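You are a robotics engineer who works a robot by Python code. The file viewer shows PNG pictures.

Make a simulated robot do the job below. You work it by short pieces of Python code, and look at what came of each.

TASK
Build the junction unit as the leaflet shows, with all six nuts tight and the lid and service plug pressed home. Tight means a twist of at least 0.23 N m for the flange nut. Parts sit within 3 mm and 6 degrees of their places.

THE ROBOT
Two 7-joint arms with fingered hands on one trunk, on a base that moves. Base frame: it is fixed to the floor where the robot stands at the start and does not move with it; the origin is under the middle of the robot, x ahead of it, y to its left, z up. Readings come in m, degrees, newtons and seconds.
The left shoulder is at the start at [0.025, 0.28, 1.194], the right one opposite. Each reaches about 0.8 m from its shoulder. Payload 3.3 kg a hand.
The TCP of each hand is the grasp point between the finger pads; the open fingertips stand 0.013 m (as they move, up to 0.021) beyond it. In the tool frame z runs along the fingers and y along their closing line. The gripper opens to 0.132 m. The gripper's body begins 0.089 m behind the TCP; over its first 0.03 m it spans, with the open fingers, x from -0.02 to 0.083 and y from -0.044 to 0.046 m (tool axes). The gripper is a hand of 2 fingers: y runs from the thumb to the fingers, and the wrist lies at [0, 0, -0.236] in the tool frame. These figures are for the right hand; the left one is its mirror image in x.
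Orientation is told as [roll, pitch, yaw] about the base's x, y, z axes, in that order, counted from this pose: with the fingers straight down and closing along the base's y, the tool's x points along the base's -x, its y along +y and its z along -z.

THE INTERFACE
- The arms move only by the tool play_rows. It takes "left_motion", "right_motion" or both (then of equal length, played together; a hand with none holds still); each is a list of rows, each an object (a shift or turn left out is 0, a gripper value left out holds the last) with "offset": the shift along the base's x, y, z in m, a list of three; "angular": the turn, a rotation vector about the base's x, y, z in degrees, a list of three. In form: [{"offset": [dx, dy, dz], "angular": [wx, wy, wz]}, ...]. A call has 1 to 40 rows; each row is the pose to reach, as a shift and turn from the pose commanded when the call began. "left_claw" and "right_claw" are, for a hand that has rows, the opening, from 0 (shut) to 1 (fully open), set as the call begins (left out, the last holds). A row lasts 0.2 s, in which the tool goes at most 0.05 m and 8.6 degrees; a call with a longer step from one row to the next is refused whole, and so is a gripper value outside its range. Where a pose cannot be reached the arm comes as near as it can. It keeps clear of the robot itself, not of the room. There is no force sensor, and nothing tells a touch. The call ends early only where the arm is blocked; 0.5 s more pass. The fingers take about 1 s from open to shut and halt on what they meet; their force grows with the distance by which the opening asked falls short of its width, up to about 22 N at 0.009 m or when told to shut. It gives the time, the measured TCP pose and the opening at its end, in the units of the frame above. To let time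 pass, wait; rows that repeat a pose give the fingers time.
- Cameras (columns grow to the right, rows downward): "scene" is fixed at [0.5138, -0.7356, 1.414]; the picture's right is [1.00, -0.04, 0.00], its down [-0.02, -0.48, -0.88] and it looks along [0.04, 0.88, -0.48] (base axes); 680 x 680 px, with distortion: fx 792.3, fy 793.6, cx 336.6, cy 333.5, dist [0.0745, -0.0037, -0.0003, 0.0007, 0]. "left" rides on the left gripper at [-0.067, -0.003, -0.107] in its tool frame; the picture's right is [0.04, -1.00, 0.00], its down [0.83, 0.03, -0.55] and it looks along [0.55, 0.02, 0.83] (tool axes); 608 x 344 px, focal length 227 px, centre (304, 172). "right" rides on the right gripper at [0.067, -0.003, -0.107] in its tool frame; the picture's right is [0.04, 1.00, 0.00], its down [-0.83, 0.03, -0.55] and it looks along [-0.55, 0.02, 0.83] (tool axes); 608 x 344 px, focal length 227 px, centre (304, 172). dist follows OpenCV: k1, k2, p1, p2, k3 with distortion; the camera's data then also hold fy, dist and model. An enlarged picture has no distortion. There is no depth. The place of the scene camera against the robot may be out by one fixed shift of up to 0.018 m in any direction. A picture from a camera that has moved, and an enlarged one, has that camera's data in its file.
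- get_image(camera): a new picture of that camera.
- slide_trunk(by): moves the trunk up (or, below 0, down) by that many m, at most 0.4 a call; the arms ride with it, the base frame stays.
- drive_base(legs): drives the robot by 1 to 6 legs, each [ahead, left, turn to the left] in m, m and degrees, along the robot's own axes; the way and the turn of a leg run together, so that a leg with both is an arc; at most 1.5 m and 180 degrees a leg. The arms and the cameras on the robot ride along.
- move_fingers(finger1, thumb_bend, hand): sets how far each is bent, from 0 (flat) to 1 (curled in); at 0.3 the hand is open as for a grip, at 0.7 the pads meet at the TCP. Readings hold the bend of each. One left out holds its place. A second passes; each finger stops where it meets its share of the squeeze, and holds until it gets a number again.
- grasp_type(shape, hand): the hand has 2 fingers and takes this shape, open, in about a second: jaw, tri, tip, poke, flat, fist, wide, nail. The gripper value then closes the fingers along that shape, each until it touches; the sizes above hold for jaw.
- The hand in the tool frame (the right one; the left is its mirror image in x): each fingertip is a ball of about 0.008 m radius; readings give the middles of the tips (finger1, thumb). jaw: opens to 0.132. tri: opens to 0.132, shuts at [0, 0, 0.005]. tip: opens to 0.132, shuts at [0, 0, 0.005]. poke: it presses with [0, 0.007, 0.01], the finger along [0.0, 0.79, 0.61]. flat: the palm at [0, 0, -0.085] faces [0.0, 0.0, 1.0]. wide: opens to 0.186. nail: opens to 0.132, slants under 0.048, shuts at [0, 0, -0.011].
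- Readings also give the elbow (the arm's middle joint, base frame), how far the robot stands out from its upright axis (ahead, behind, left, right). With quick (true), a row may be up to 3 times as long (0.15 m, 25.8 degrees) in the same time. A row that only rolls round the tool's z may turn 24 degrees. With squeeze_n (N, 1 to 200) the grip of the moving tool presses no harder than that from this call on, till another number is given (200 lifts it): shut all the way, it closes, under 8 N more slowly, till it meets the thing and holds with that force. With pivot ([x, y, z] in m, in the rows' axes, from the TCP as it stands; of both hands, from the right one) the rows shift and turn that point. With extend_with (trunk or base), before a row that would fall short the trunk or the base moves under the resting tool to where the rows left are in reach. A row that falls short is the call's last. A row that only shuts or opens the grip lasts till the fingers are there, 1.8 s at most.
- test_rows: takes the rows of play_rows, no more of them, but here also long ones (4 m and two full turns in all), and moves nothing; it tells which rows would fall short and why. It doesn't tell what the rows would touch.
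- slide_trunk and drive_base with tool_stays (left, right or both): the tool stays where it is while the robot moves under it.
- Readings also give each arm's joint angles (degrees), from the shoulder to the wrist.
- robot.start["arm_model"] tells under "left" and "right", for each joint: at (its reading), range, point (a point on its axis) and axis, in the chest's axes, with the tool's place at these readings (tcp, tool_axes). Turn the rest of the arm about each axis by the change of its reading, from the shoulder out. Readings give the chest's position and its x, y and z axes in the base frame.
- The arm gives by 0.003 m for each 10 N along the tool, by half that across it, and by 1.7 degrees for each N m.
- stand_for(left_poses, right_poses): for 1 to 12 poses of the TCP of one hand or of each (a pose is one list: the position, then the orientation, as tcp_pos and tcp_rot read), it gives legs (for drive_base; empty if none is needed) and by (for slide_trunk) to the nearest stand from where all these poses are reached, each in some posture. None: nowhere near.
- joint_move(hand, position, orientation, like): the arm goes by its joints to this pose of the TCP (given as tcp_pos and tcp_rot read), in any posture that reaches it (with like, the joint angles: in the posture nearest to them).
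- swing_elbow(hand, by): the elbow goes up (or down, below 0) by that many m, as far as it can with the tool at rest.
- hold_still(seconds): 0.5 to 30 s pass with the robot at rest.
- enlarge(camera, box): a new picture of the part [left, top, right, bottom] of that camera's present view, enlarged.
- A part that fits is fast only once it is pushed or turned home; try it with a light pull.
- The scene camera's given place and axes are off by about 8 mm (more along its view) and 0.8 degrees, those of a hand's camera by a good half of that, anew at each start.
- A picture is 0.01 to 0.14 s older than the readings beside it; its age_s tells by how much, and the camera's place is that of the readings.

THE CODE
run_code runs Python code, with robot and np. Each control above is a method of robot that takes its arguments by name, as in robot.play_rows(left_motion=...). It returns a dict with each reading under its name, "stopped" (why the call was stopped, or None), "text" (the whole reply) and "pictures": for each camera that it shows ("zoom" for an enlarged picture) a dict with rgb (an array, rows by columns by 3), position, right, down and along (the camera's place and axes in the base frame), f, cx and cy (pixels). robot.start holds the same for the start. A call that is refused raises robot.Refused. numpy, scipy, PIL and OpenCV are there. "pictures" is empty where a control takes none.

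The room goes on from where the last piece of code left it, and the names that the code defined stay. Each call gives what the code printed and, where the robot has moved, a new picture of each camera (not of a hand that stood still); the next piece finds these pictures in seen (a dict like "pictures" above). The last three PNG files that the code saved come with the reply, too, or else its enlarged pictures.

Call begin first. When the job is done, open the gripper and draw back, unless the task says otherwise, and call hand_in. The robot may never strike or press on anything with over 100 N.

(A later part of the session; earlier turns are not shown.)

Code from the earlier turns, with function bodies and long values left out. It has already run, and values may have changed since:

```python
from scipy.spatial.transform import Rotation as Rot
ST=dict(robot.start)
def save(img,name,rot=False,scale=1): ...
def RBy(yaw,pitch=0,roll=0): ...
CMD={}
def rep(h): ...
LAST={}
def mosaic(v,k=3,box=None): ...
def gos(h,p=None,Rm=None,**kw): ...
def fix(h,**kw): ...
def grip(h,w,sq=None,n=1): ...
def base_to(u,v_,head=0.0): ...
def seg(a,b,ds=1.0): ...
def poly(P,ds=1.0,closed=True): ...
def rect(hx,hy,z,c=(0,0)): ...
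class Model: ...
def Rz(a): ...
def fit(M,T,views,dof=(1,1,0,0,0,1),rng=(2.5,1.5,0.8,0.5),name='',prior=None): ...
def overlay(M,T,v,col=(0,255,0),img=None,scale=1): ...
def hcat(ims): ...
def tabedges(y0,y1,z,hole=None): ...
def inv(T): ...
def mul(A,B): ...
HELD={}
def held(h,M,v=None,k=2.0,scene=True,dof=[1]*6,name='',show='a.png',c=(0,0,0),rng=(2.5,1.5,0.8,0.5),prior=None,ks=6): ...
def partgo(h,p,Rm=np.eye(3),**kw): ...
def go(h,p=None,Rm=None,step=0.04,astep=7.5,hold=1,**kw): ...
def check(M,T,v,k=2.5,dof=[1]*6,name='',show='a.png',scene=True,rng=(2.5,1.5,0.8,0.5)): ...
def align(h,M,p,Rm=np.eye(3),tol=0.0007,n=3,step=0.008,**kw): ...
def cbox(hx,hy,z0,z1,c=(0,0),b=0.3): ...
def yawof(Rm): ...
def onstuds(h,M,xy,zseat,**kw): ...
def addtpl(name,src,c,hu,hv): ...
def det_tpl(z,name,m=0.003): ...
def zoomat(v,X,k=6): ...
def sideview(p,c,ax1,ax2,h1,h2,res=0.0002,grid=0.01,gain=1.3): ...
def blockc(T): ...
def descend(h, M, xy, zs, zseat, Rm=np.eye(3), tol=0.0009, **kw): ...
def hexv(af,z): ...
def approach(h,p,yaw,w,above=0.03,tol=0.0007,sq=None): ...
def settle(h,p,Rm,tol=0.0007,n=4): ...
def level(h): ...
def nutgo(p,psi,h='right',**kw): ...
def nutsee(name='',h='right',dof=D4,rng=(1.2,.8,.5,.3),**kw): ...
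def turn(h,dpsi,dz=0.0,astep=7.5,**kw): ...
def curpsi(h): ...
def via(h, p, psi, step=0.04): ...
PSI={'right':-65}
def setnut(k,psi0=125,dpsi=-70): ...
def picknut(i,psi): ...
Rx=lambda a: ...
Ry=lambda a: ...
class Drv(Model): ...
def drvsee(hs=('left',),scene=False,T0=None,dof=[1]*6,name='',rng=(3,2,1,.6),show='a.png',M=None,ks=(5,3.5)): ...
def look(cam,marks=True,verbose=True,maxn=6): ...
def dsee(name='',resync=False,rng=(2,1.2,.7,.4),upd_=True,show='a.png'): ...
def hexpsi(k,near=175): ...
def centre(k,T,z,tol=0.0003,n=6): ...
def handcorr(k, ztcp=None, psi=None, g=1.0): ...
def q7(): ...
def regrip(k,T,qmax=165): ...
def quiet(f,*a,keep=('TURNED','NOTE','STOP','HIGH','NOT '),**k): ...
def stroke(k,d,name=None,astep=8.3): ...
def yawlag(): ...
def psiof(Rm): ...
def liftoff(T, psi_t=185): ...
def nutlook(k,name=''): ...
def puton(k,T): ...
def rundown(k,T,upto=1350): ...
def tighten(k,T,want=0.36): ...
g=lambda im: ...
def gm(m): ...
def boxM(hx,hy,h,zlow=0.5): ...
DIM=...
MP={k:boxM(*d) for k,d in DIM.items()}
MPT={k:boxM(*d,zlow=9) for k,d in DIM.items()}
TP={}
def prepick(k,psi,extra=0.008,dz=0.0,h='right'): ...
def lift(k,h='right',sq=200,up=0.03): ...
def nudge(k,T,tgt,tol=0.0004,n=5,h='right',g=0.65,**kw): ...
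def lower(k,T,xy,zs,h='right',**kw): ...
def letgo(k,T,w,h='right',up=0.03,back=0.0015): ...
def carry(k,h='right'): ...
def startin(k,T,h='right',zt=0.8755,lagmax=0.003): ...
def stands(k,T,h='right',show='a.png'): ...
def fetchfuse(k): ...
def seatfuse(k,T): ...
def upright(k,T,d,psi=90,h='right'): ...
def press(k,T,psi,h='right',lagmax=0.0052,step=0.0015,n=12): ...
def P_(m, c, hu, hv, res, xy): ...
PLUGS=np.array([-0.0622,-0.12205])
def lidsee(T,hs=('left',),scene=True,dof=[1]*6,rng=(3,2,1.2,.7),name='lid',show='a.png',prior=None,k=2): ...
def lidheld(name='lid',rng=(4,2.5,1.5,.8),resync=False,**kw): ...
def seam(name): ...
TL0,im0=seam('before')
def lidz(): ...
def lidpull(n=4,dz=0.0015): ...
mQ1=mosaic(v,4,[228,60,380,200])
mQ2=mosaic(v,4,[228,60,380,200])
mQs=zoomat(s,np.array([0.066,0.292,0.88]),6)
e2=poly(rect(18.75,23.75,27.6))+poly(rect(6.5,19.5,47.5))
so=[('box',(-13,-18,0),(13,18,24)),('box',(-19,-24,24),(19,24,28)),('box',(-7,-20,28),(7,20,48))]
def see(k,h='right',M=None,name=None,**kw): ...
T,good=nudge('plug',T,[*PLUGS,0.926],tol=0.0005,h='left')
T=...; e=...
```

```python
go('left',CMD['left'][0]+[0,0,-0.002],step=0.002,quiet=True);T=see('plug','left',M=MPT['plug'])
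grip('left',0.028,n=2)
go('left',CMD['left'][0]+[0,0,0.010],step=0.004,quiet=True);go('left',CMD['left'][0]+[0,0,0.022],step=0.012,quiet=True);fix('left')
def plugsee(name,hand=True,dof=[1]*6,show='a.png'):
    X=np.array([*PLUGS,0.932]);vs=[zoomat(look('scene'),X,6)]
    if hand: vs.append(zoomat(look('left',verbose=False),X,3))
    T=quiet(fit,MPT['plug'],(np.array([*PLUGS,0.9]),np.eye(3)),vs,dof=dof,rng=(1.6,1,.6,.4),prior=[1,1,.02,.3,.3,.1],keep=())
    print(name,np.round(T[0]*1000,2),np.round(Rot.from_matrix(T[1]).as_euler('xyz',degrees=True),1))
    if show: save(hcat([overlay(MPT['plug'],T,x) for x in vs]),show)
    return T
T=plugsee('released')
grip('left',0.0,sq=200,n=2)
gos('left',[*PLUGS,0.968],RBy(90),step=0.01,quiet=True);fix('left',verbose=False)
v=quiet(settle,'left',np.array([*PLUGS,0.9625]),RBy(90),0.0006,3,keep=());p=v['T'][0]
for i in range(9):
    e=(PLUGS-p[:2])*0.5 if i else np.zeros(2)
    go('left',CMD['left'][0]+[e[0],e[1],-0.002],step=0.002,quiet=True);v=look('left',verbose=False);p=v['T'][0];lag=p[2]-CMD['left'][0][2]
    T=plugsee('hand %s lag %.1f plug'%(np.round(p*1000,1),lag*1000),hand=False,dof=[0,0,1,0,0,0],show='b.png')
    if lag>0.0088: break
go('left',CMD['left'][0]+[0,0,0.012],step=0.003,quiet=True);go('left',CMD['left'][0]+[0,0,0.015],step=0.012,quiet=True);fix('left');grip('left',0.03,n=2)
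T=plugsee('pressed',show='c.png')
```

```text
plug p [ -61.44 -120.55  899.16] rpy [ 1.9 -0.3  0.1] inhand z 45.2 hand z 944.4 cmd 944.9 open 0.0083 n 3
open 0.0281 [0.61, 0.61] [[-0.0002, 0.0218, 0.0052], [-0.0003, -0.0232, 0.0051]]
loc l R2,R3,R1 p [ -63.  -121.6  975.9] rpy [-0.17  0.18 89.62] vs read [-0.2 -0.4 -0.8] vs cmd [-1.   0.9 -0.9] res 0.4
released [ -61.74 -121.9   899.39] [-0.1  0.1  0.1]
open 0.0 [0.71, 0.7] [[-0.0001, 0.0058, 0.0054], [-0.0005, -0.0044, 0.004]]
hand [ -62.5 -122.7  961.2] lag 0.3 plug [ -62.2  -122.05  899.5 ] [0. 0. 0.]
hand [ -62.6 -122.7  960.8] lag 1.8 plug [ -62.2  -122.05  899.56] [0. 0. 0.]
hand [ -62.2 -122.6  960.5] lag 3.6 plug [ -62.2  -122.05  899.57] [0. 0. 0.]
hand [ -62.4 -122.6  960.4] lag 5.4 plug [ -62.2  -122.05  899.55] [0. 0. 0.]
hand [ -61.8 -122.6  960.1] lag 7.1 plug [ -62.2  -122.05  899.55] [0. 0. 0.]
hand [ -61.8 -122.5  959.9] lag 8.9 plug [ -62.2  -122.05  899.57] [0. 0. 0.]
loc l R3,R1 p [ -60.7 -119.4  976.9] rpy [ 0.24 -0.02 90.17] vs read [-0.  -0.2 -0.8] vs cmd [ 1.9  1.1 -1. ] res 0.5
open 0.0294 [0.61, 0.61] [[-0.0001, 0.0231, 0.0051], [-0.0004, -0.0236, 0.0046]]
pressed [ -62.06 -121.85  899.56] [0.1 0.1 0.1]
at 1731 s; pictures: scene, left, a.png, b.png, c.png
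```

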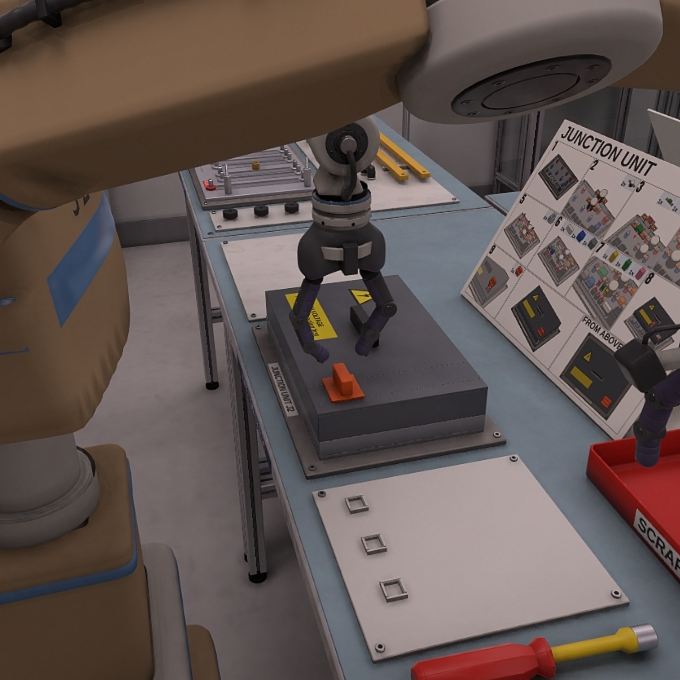

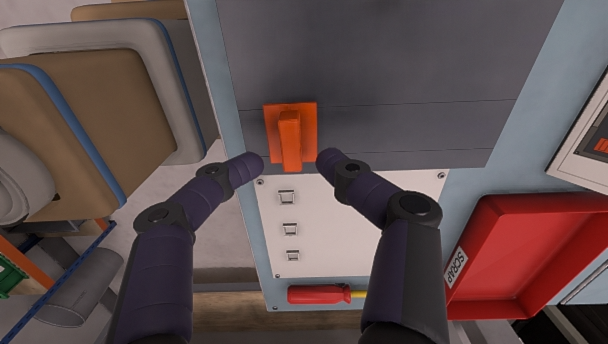

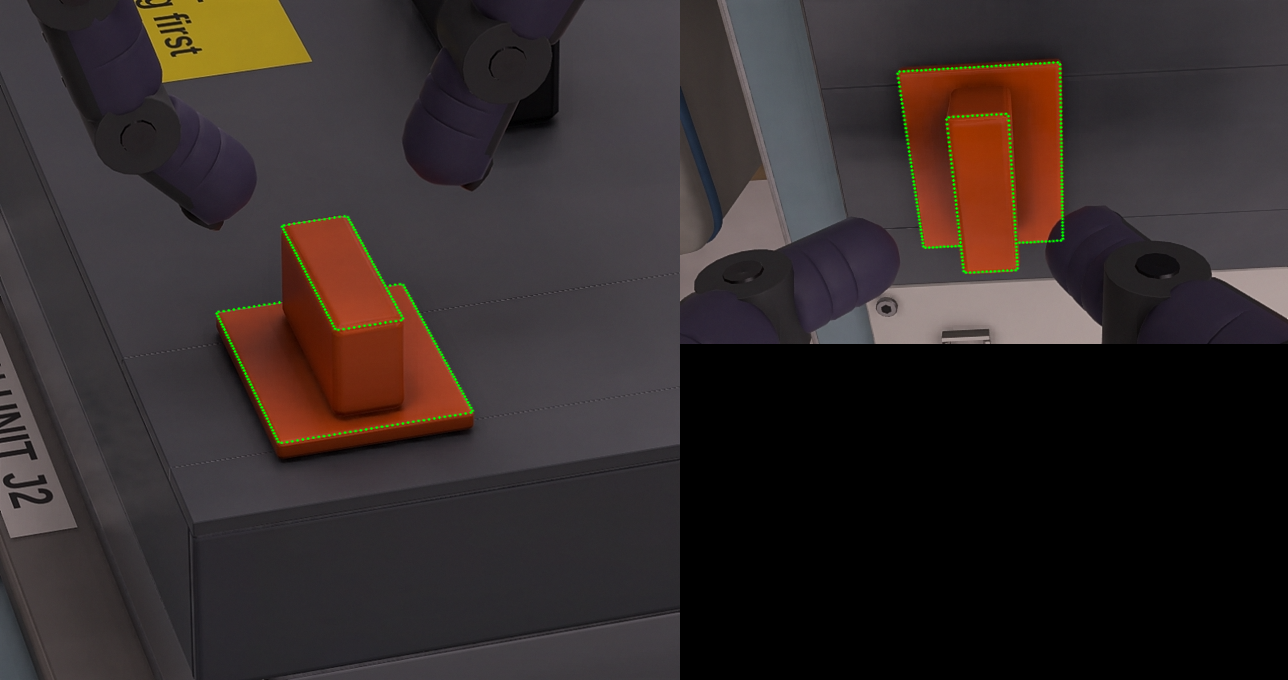

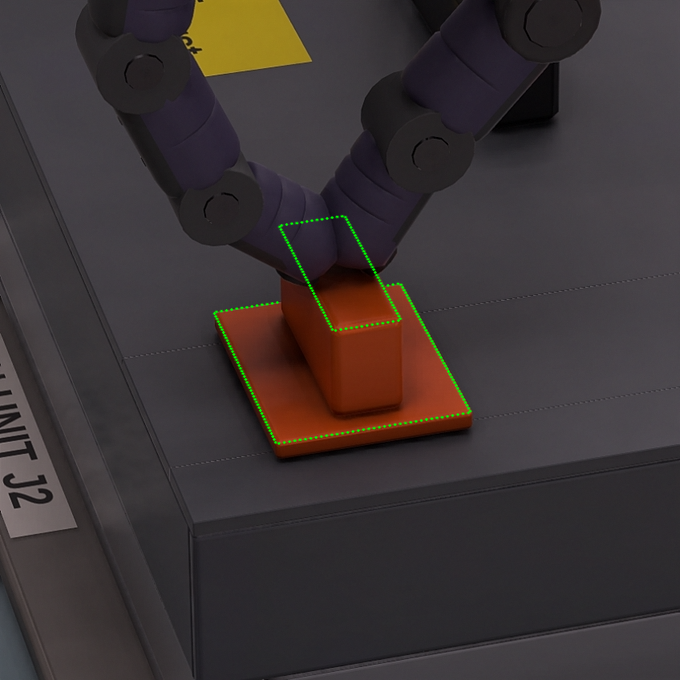

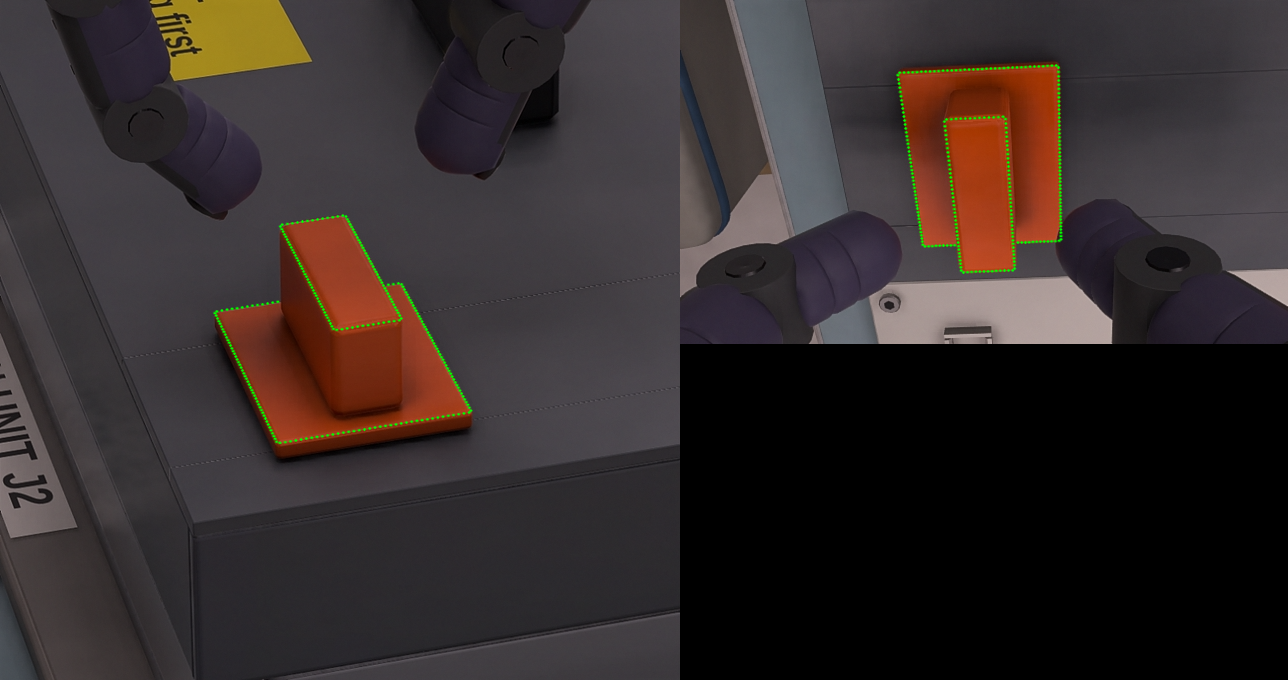

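```python
go('left',[*PLUGS,0.955],RBy(90),step=0.008,quiet=True);fix('left',verbose=False)
v=quiet(settle,'left',np.array([*PLUGS,0.9455]),RBy(90),0.0007,3,keep=())
grip('left',0.0,sq=200,n=2);p0=look('left',verbose=False)['T'][0];c0=CMD['left'][0].copy()
for i in range(3):
    go('left',CMD['left'][0]+[0,0,0.0014],step=0.002,quiet=True);p=look('left',verbose=False)['T'][0]
    T=plugsee('cmd up %.1f hand up %.1f plug'%((CMD['left'][0][2]-c0[2])*1000,(p[2]-p0[2])*1000),hand=False,dof=[0,0,1,0,0,0])
    if T[0][2]>0.9006: break
go('left',c0,step=0.002,quiet=True);grip('left',0.03,n=2)
go('left',CMD['left'][0]+[0,0,0.010],step=0.004,quiet=True);go('left',CMD['left'][0]+[0,0,0.022],step=0.012,quiet=True);fix('left')
T=plugsee('after',show='b.png')
```

```text
open 0.0088 [0.68, 0.67] [[-0.0002, 0.0122, 0.0044], [-0.0005, -0.0122, 0.004]]
cmd up 1.4 hand up 0.2 plug [ -62.2  -122.05  899.74] [0. 0. 0.]
cmd up 2.8 hand up 0.5 plug [ -62.2  -122.05  899.76] [0. 0. 0.]
cmd up 4.2 hand up 0.8 plug [ -62.2  -122.05  899.76] [0. 0. 0.]
open 0.0291 [0.61, 0.61] [[0.0004, 0.023, 0.0051], [0.0003, -0.0244, 0.0055]]
loc l R2,R3,R1 p [ -61.7 -122.9  976.8] rpy [-0.11  0.09 90.19] vs read [ 0.6 -0.2 -0. ] vs cmd [ 0.2 -0.3 -1.3] res 0.7
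after [ -62.19 -121.91  899.6 ] [-0.   0.3  0.1]
at 1740 s; pictures: scene, left, a.png, b.png
```

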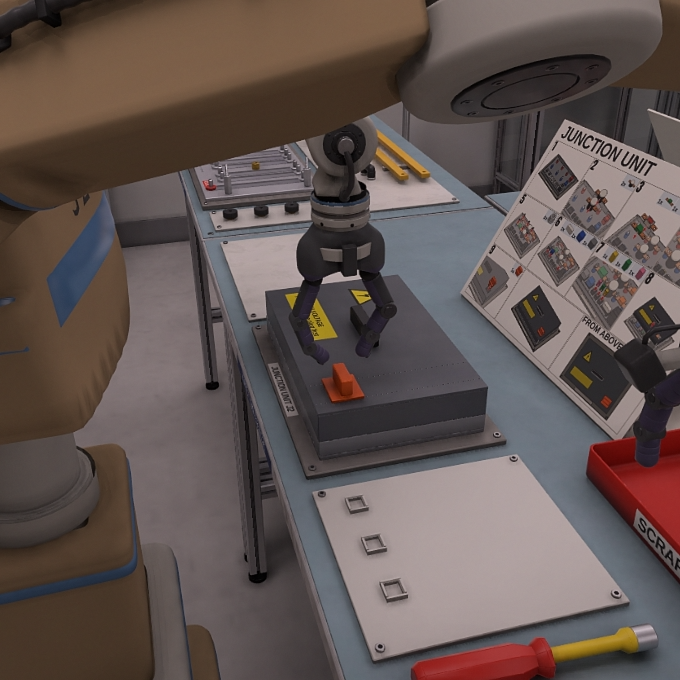

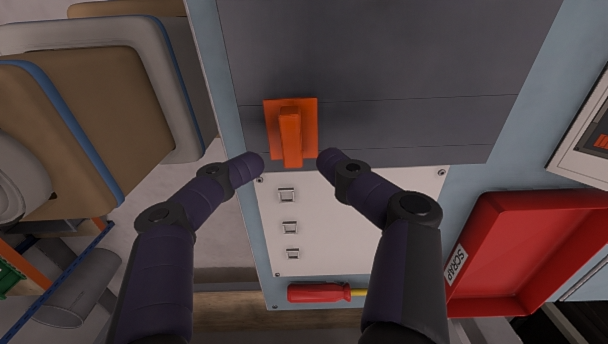

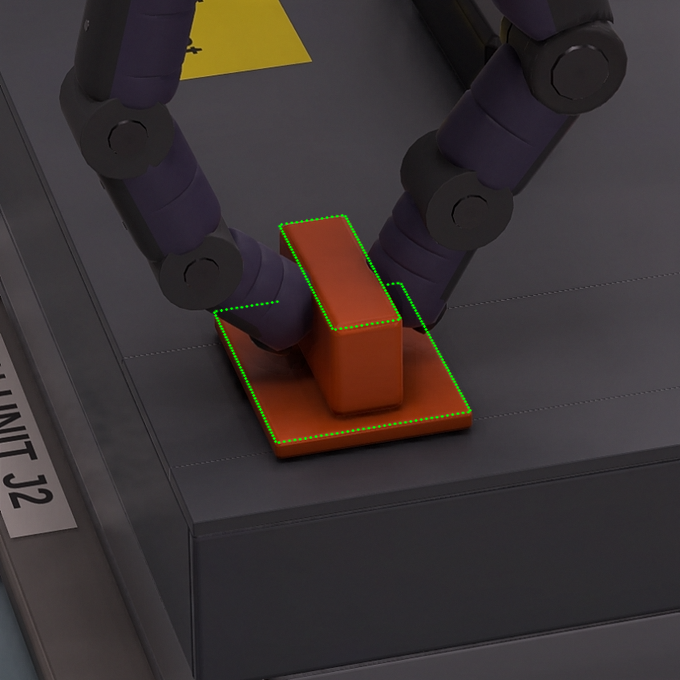

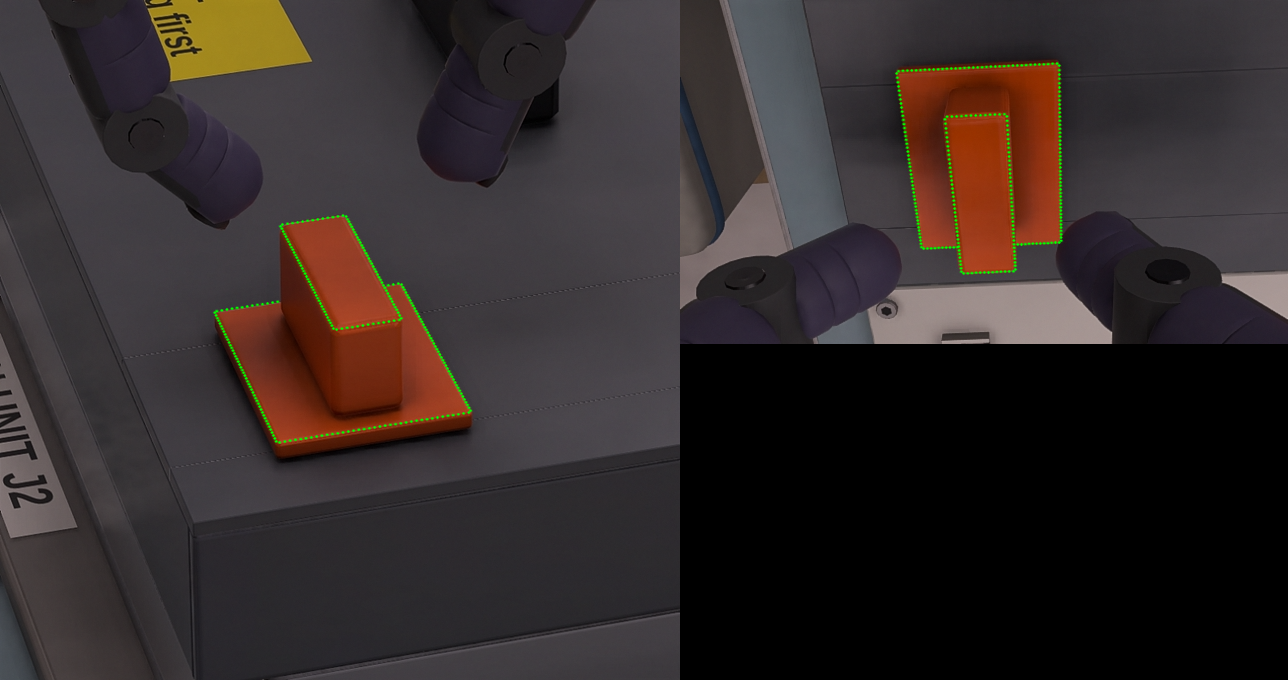

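```python
gos('left',[-0.062,-0.10,1.06],RBy(90),quiet=True);PSI['left']=90
via('left',[-0.04,0.05,1.15],180);grip('left',0.132,n=2);grip('right',0.132,n=2)
v=fix('left');mZ=mosaic(v,3);save(mZ['rgb'],'a.png',rot=True)
TLf,V=lidsee(TL0,name='lid final',rng=(1.5,1,.6),show=None)
gos('right',[0.0,-0.42,1.12],RBy(0),quiet=True)
base_to(-0.62,-0.10);rep('left');rep('right')
s=look('scene');save(mosaic(s,3,[220,110,680,680])['rgb'],'b.png')
T=plugsee('plug final',hand=False,dof=[1,1,1,0,0,1],show=None)
```

```text
open 0.1314 [0.3, 0.3] [[-0.0003, 0.0741, 0.005], [-0.0003, -0.0755, 0.0047]]
open 0.1313 [0.3, 0.31] [[0.0002, 0.0736, 0.006], [-0.0002, -0.074, 0.004]]
loc l U2,L1,U1,L3,R2 p [ -42.4   52.3 1149.9] rpy [ -0.09  -0.28 179.48] vs read [-0.6 -0.1  0.4] vs cmd [-2.4  2.3 -0.1] res 0.3
loc l U2,L1,U1,L3,R2 p [ -42.4   52.3 1149.9] rpy [ -0.1   -0.28 179.48] vs read [-0.6 -0.1  0.4] vs cmd [-0. -0.  0.] res 0.3
fit lid final [  0.04  -0.66 885.86] rpy [-0.01  0.13 -0.19] n [1098, 1091] med 0.11
base [-0.6184 -0.0968 -0.06  ] None
l t1751 p [-0.2554  0.117   1.1496] rpy [  0.   -0.2 178.9] err mm [0. 0. 0.] deg [0. 0. 0.] open 0.1314 q [132.4, 25.5, -115.8, 109.6, -71.8, 33.3, 79.6]
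r t1751 p [-0.2157 -0.352   1.1208] rpy [ 0.1  0.  -0.6] err mm [0. 0. 0.] deg [0. 0. 0.] open 0.1313 q [126.3, 29.1, -119.0, 100.9, -74.1, 28.4, 68.6]
plug final [ -64.56 -131.61  905.58] [ 0.  0. -0.]
at 1751 s; pictures: scene, right, left, a.png, b.png
```

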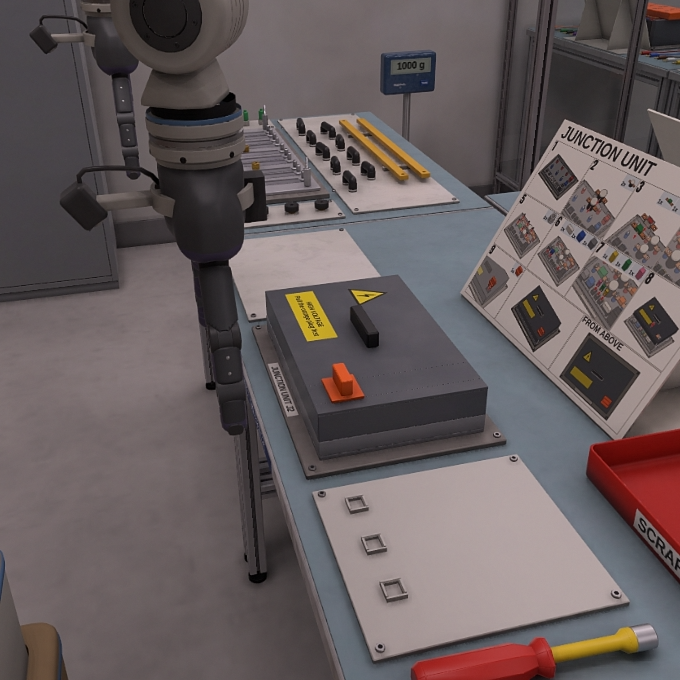

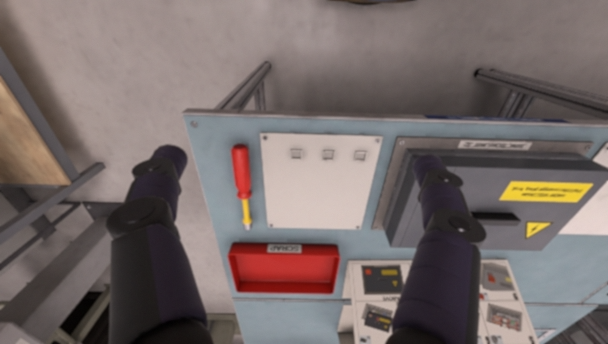

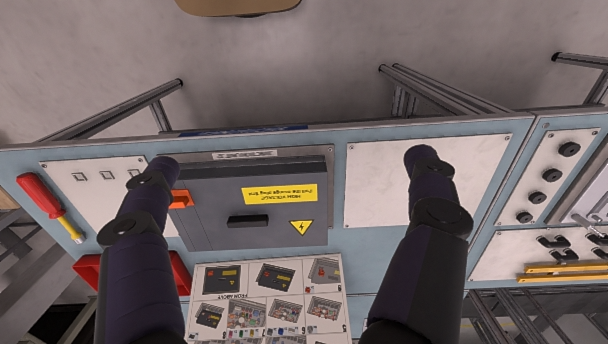

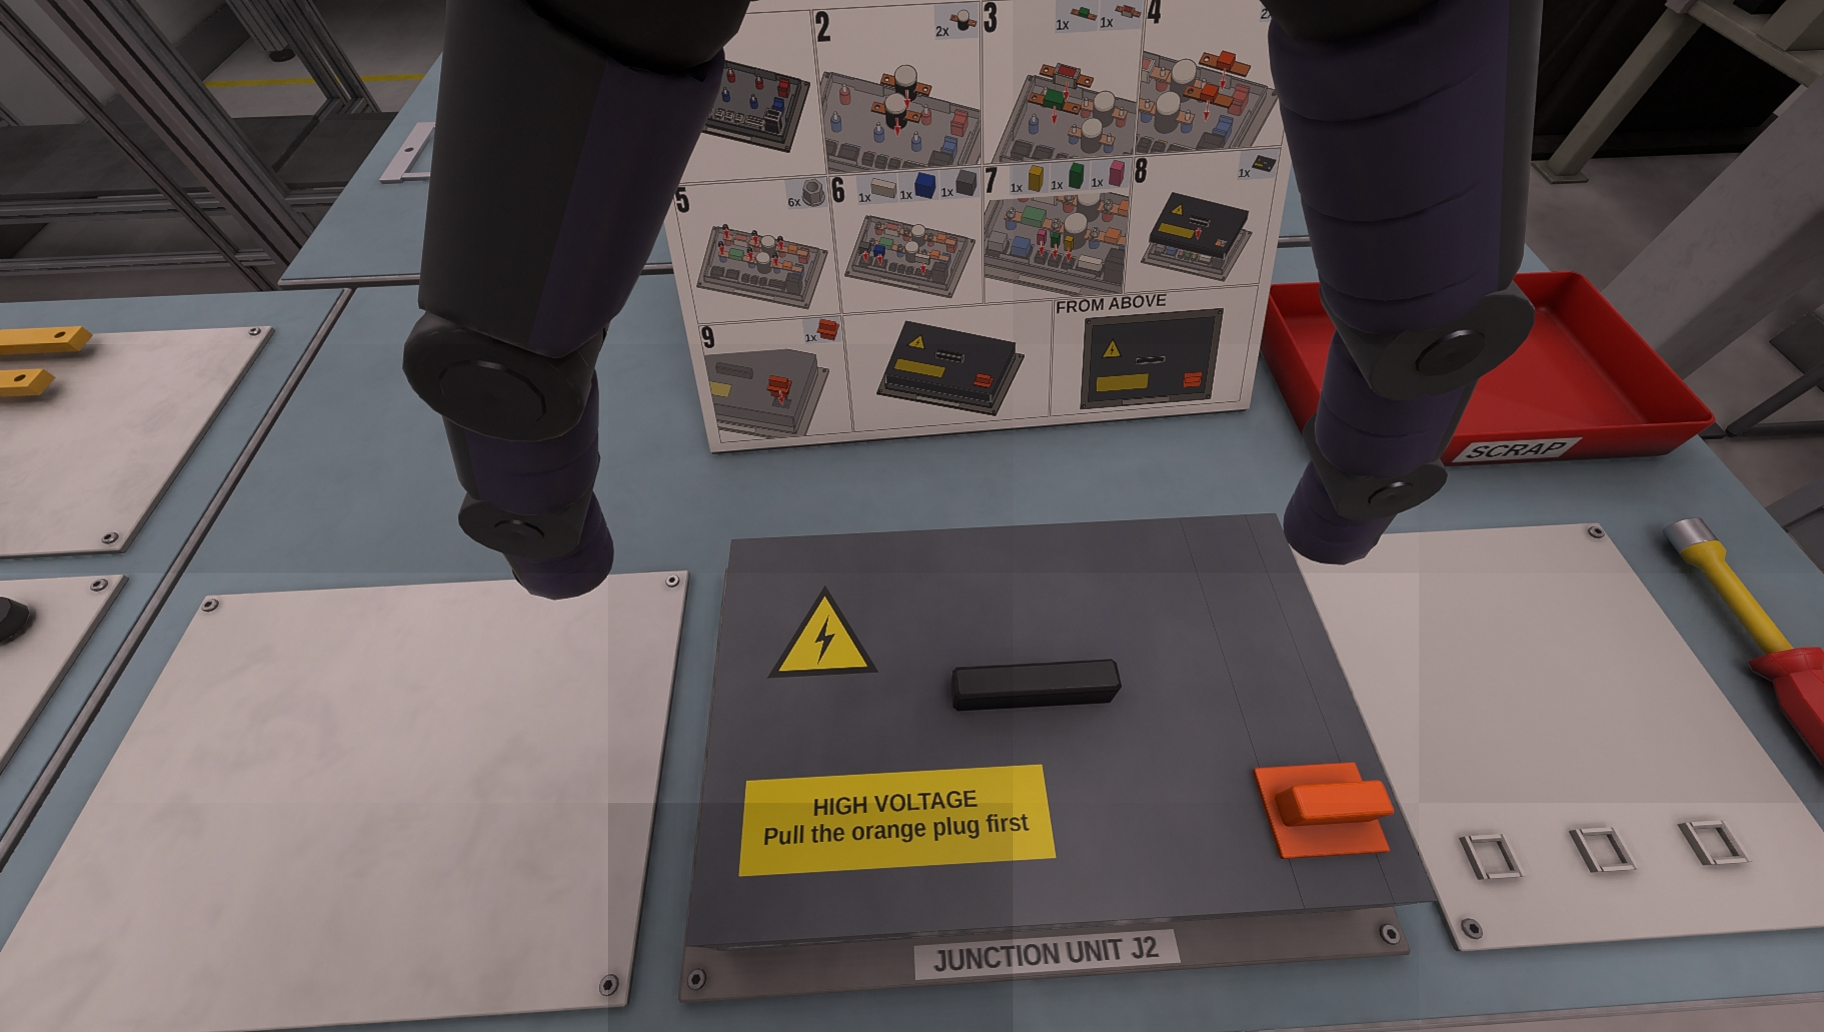

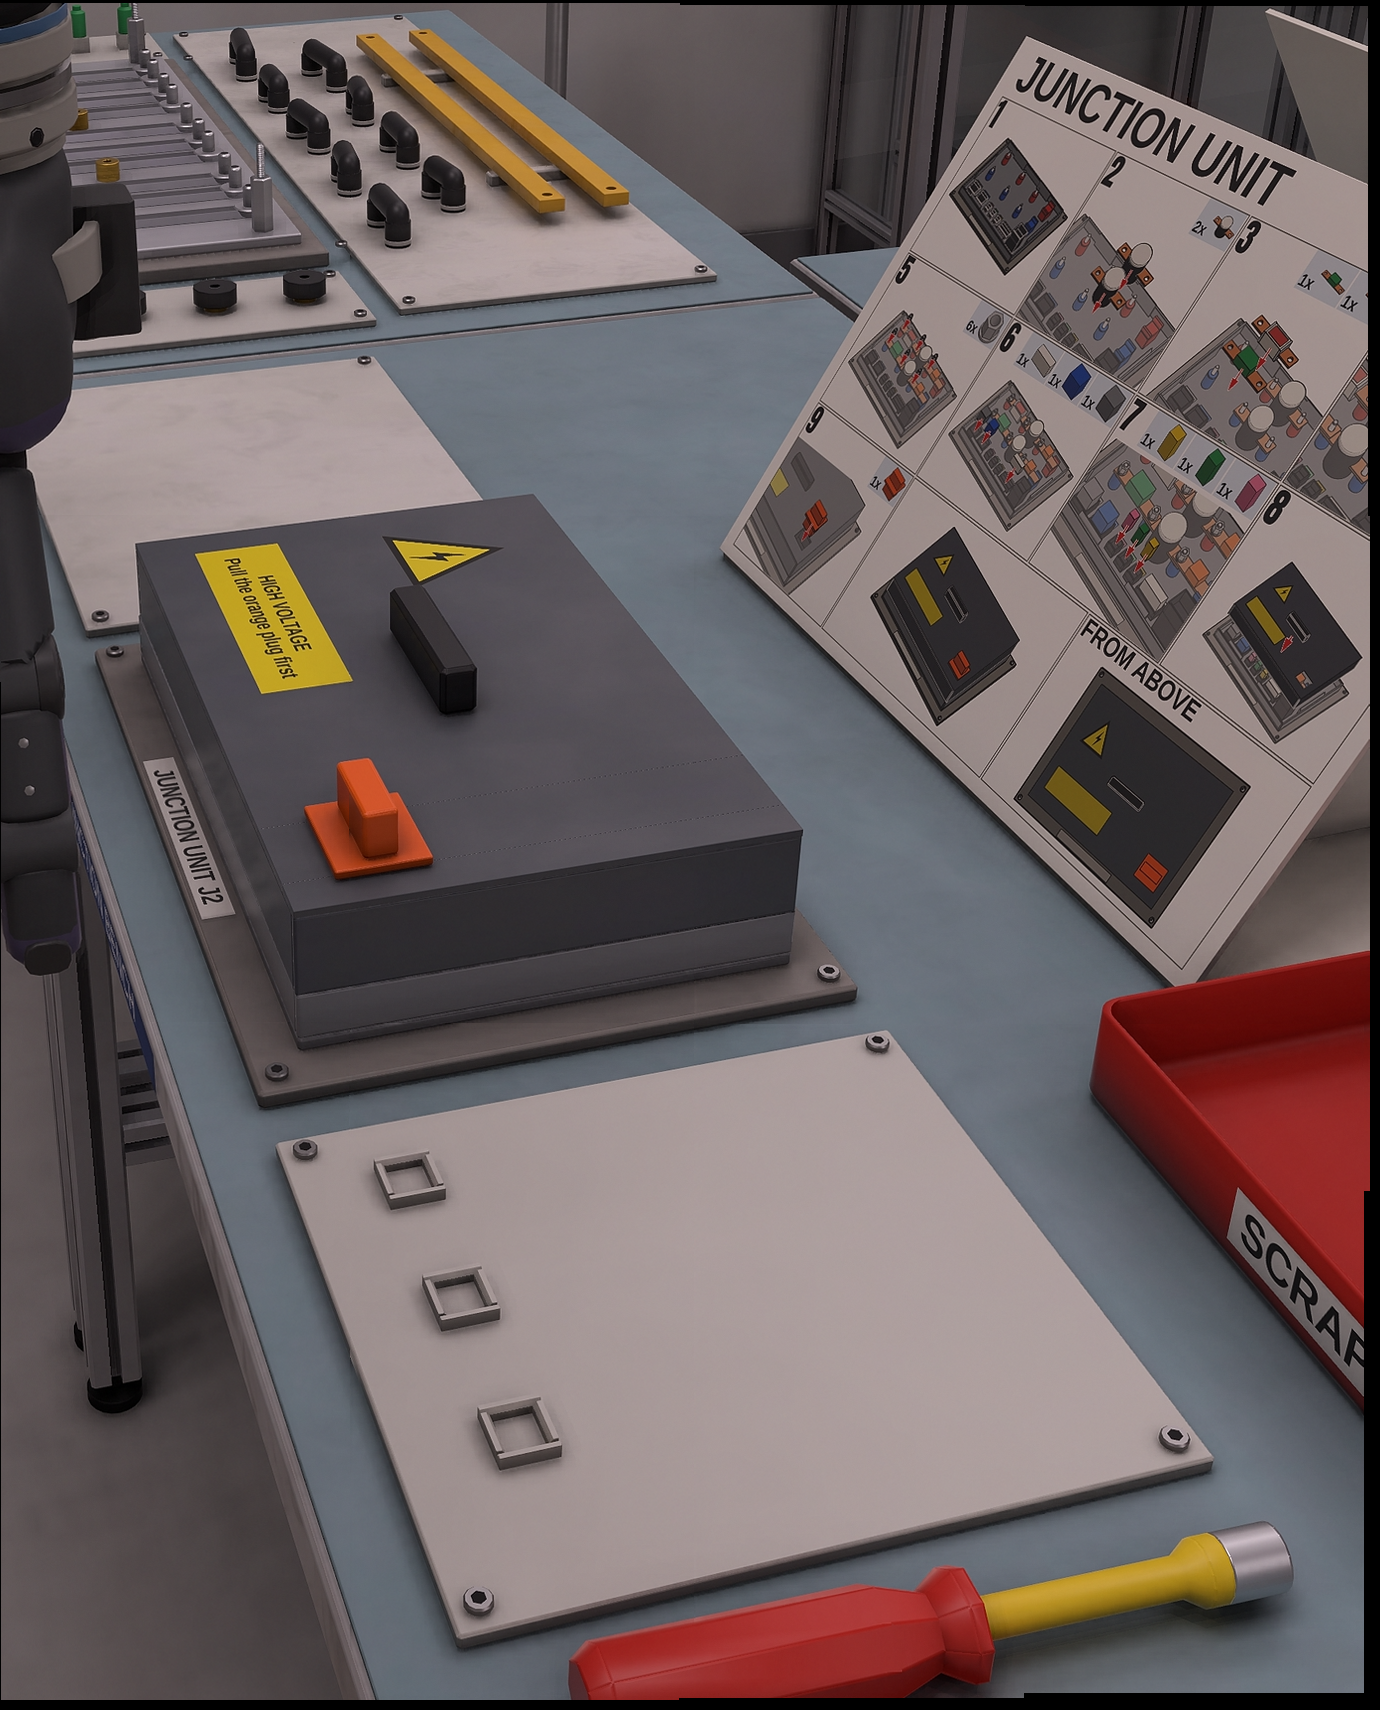

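```python
X=np.array([*PLUGS,0.932]);zs=zoomat(look('scene'),X,6)
d=X-zs['position'];print('view ray',d/np.linalg.norm(d),'offset dir',(T[0]-[*PLUGS,0.8996])/np.linalg.norm(T[0]-[*PLUGS,0.8996]))
T2_=fit(MPT['plug'],(np.array([*PLUGS,0.9]),np.eye(3)),[zs,mZ],dof=[1,1,1,0,0,1],rng=(1.6,1,.6,.4),name='plug two views')
T=plugsee('plug height now',hand=False,dof=[0,0,1,0,0,0])
```

```text
view ray [ 0.2184  0.815  -0.5367] offset dir [-0.2052 -0.8296  0.5193]
fit plug two views [ -62.   -121.91  899.49] rpy [0.   0.   0.08] n [251, 256] med 0.04
plug height now [ -62.2  -122.05  899.64] [0. 0. 0.]
at 1751 s; pictures: a.png
```

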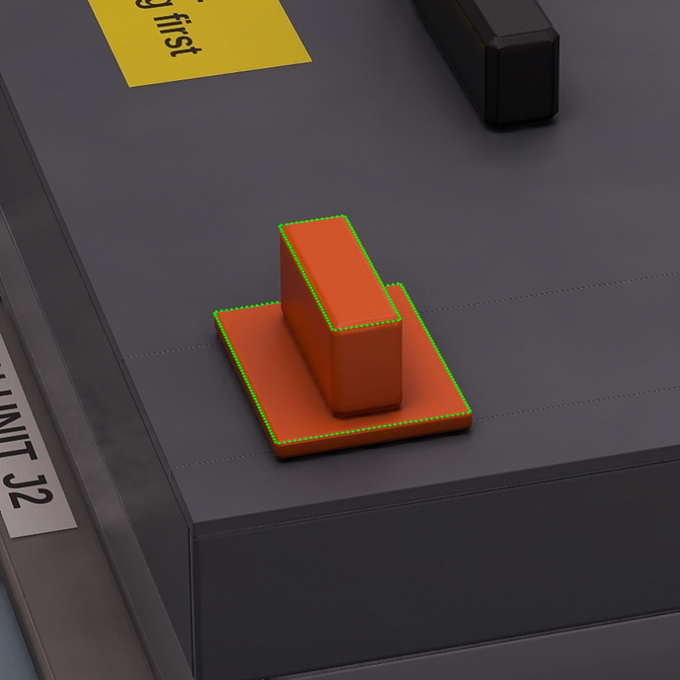

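Request:
hand_in()

```text
Handed in.
```

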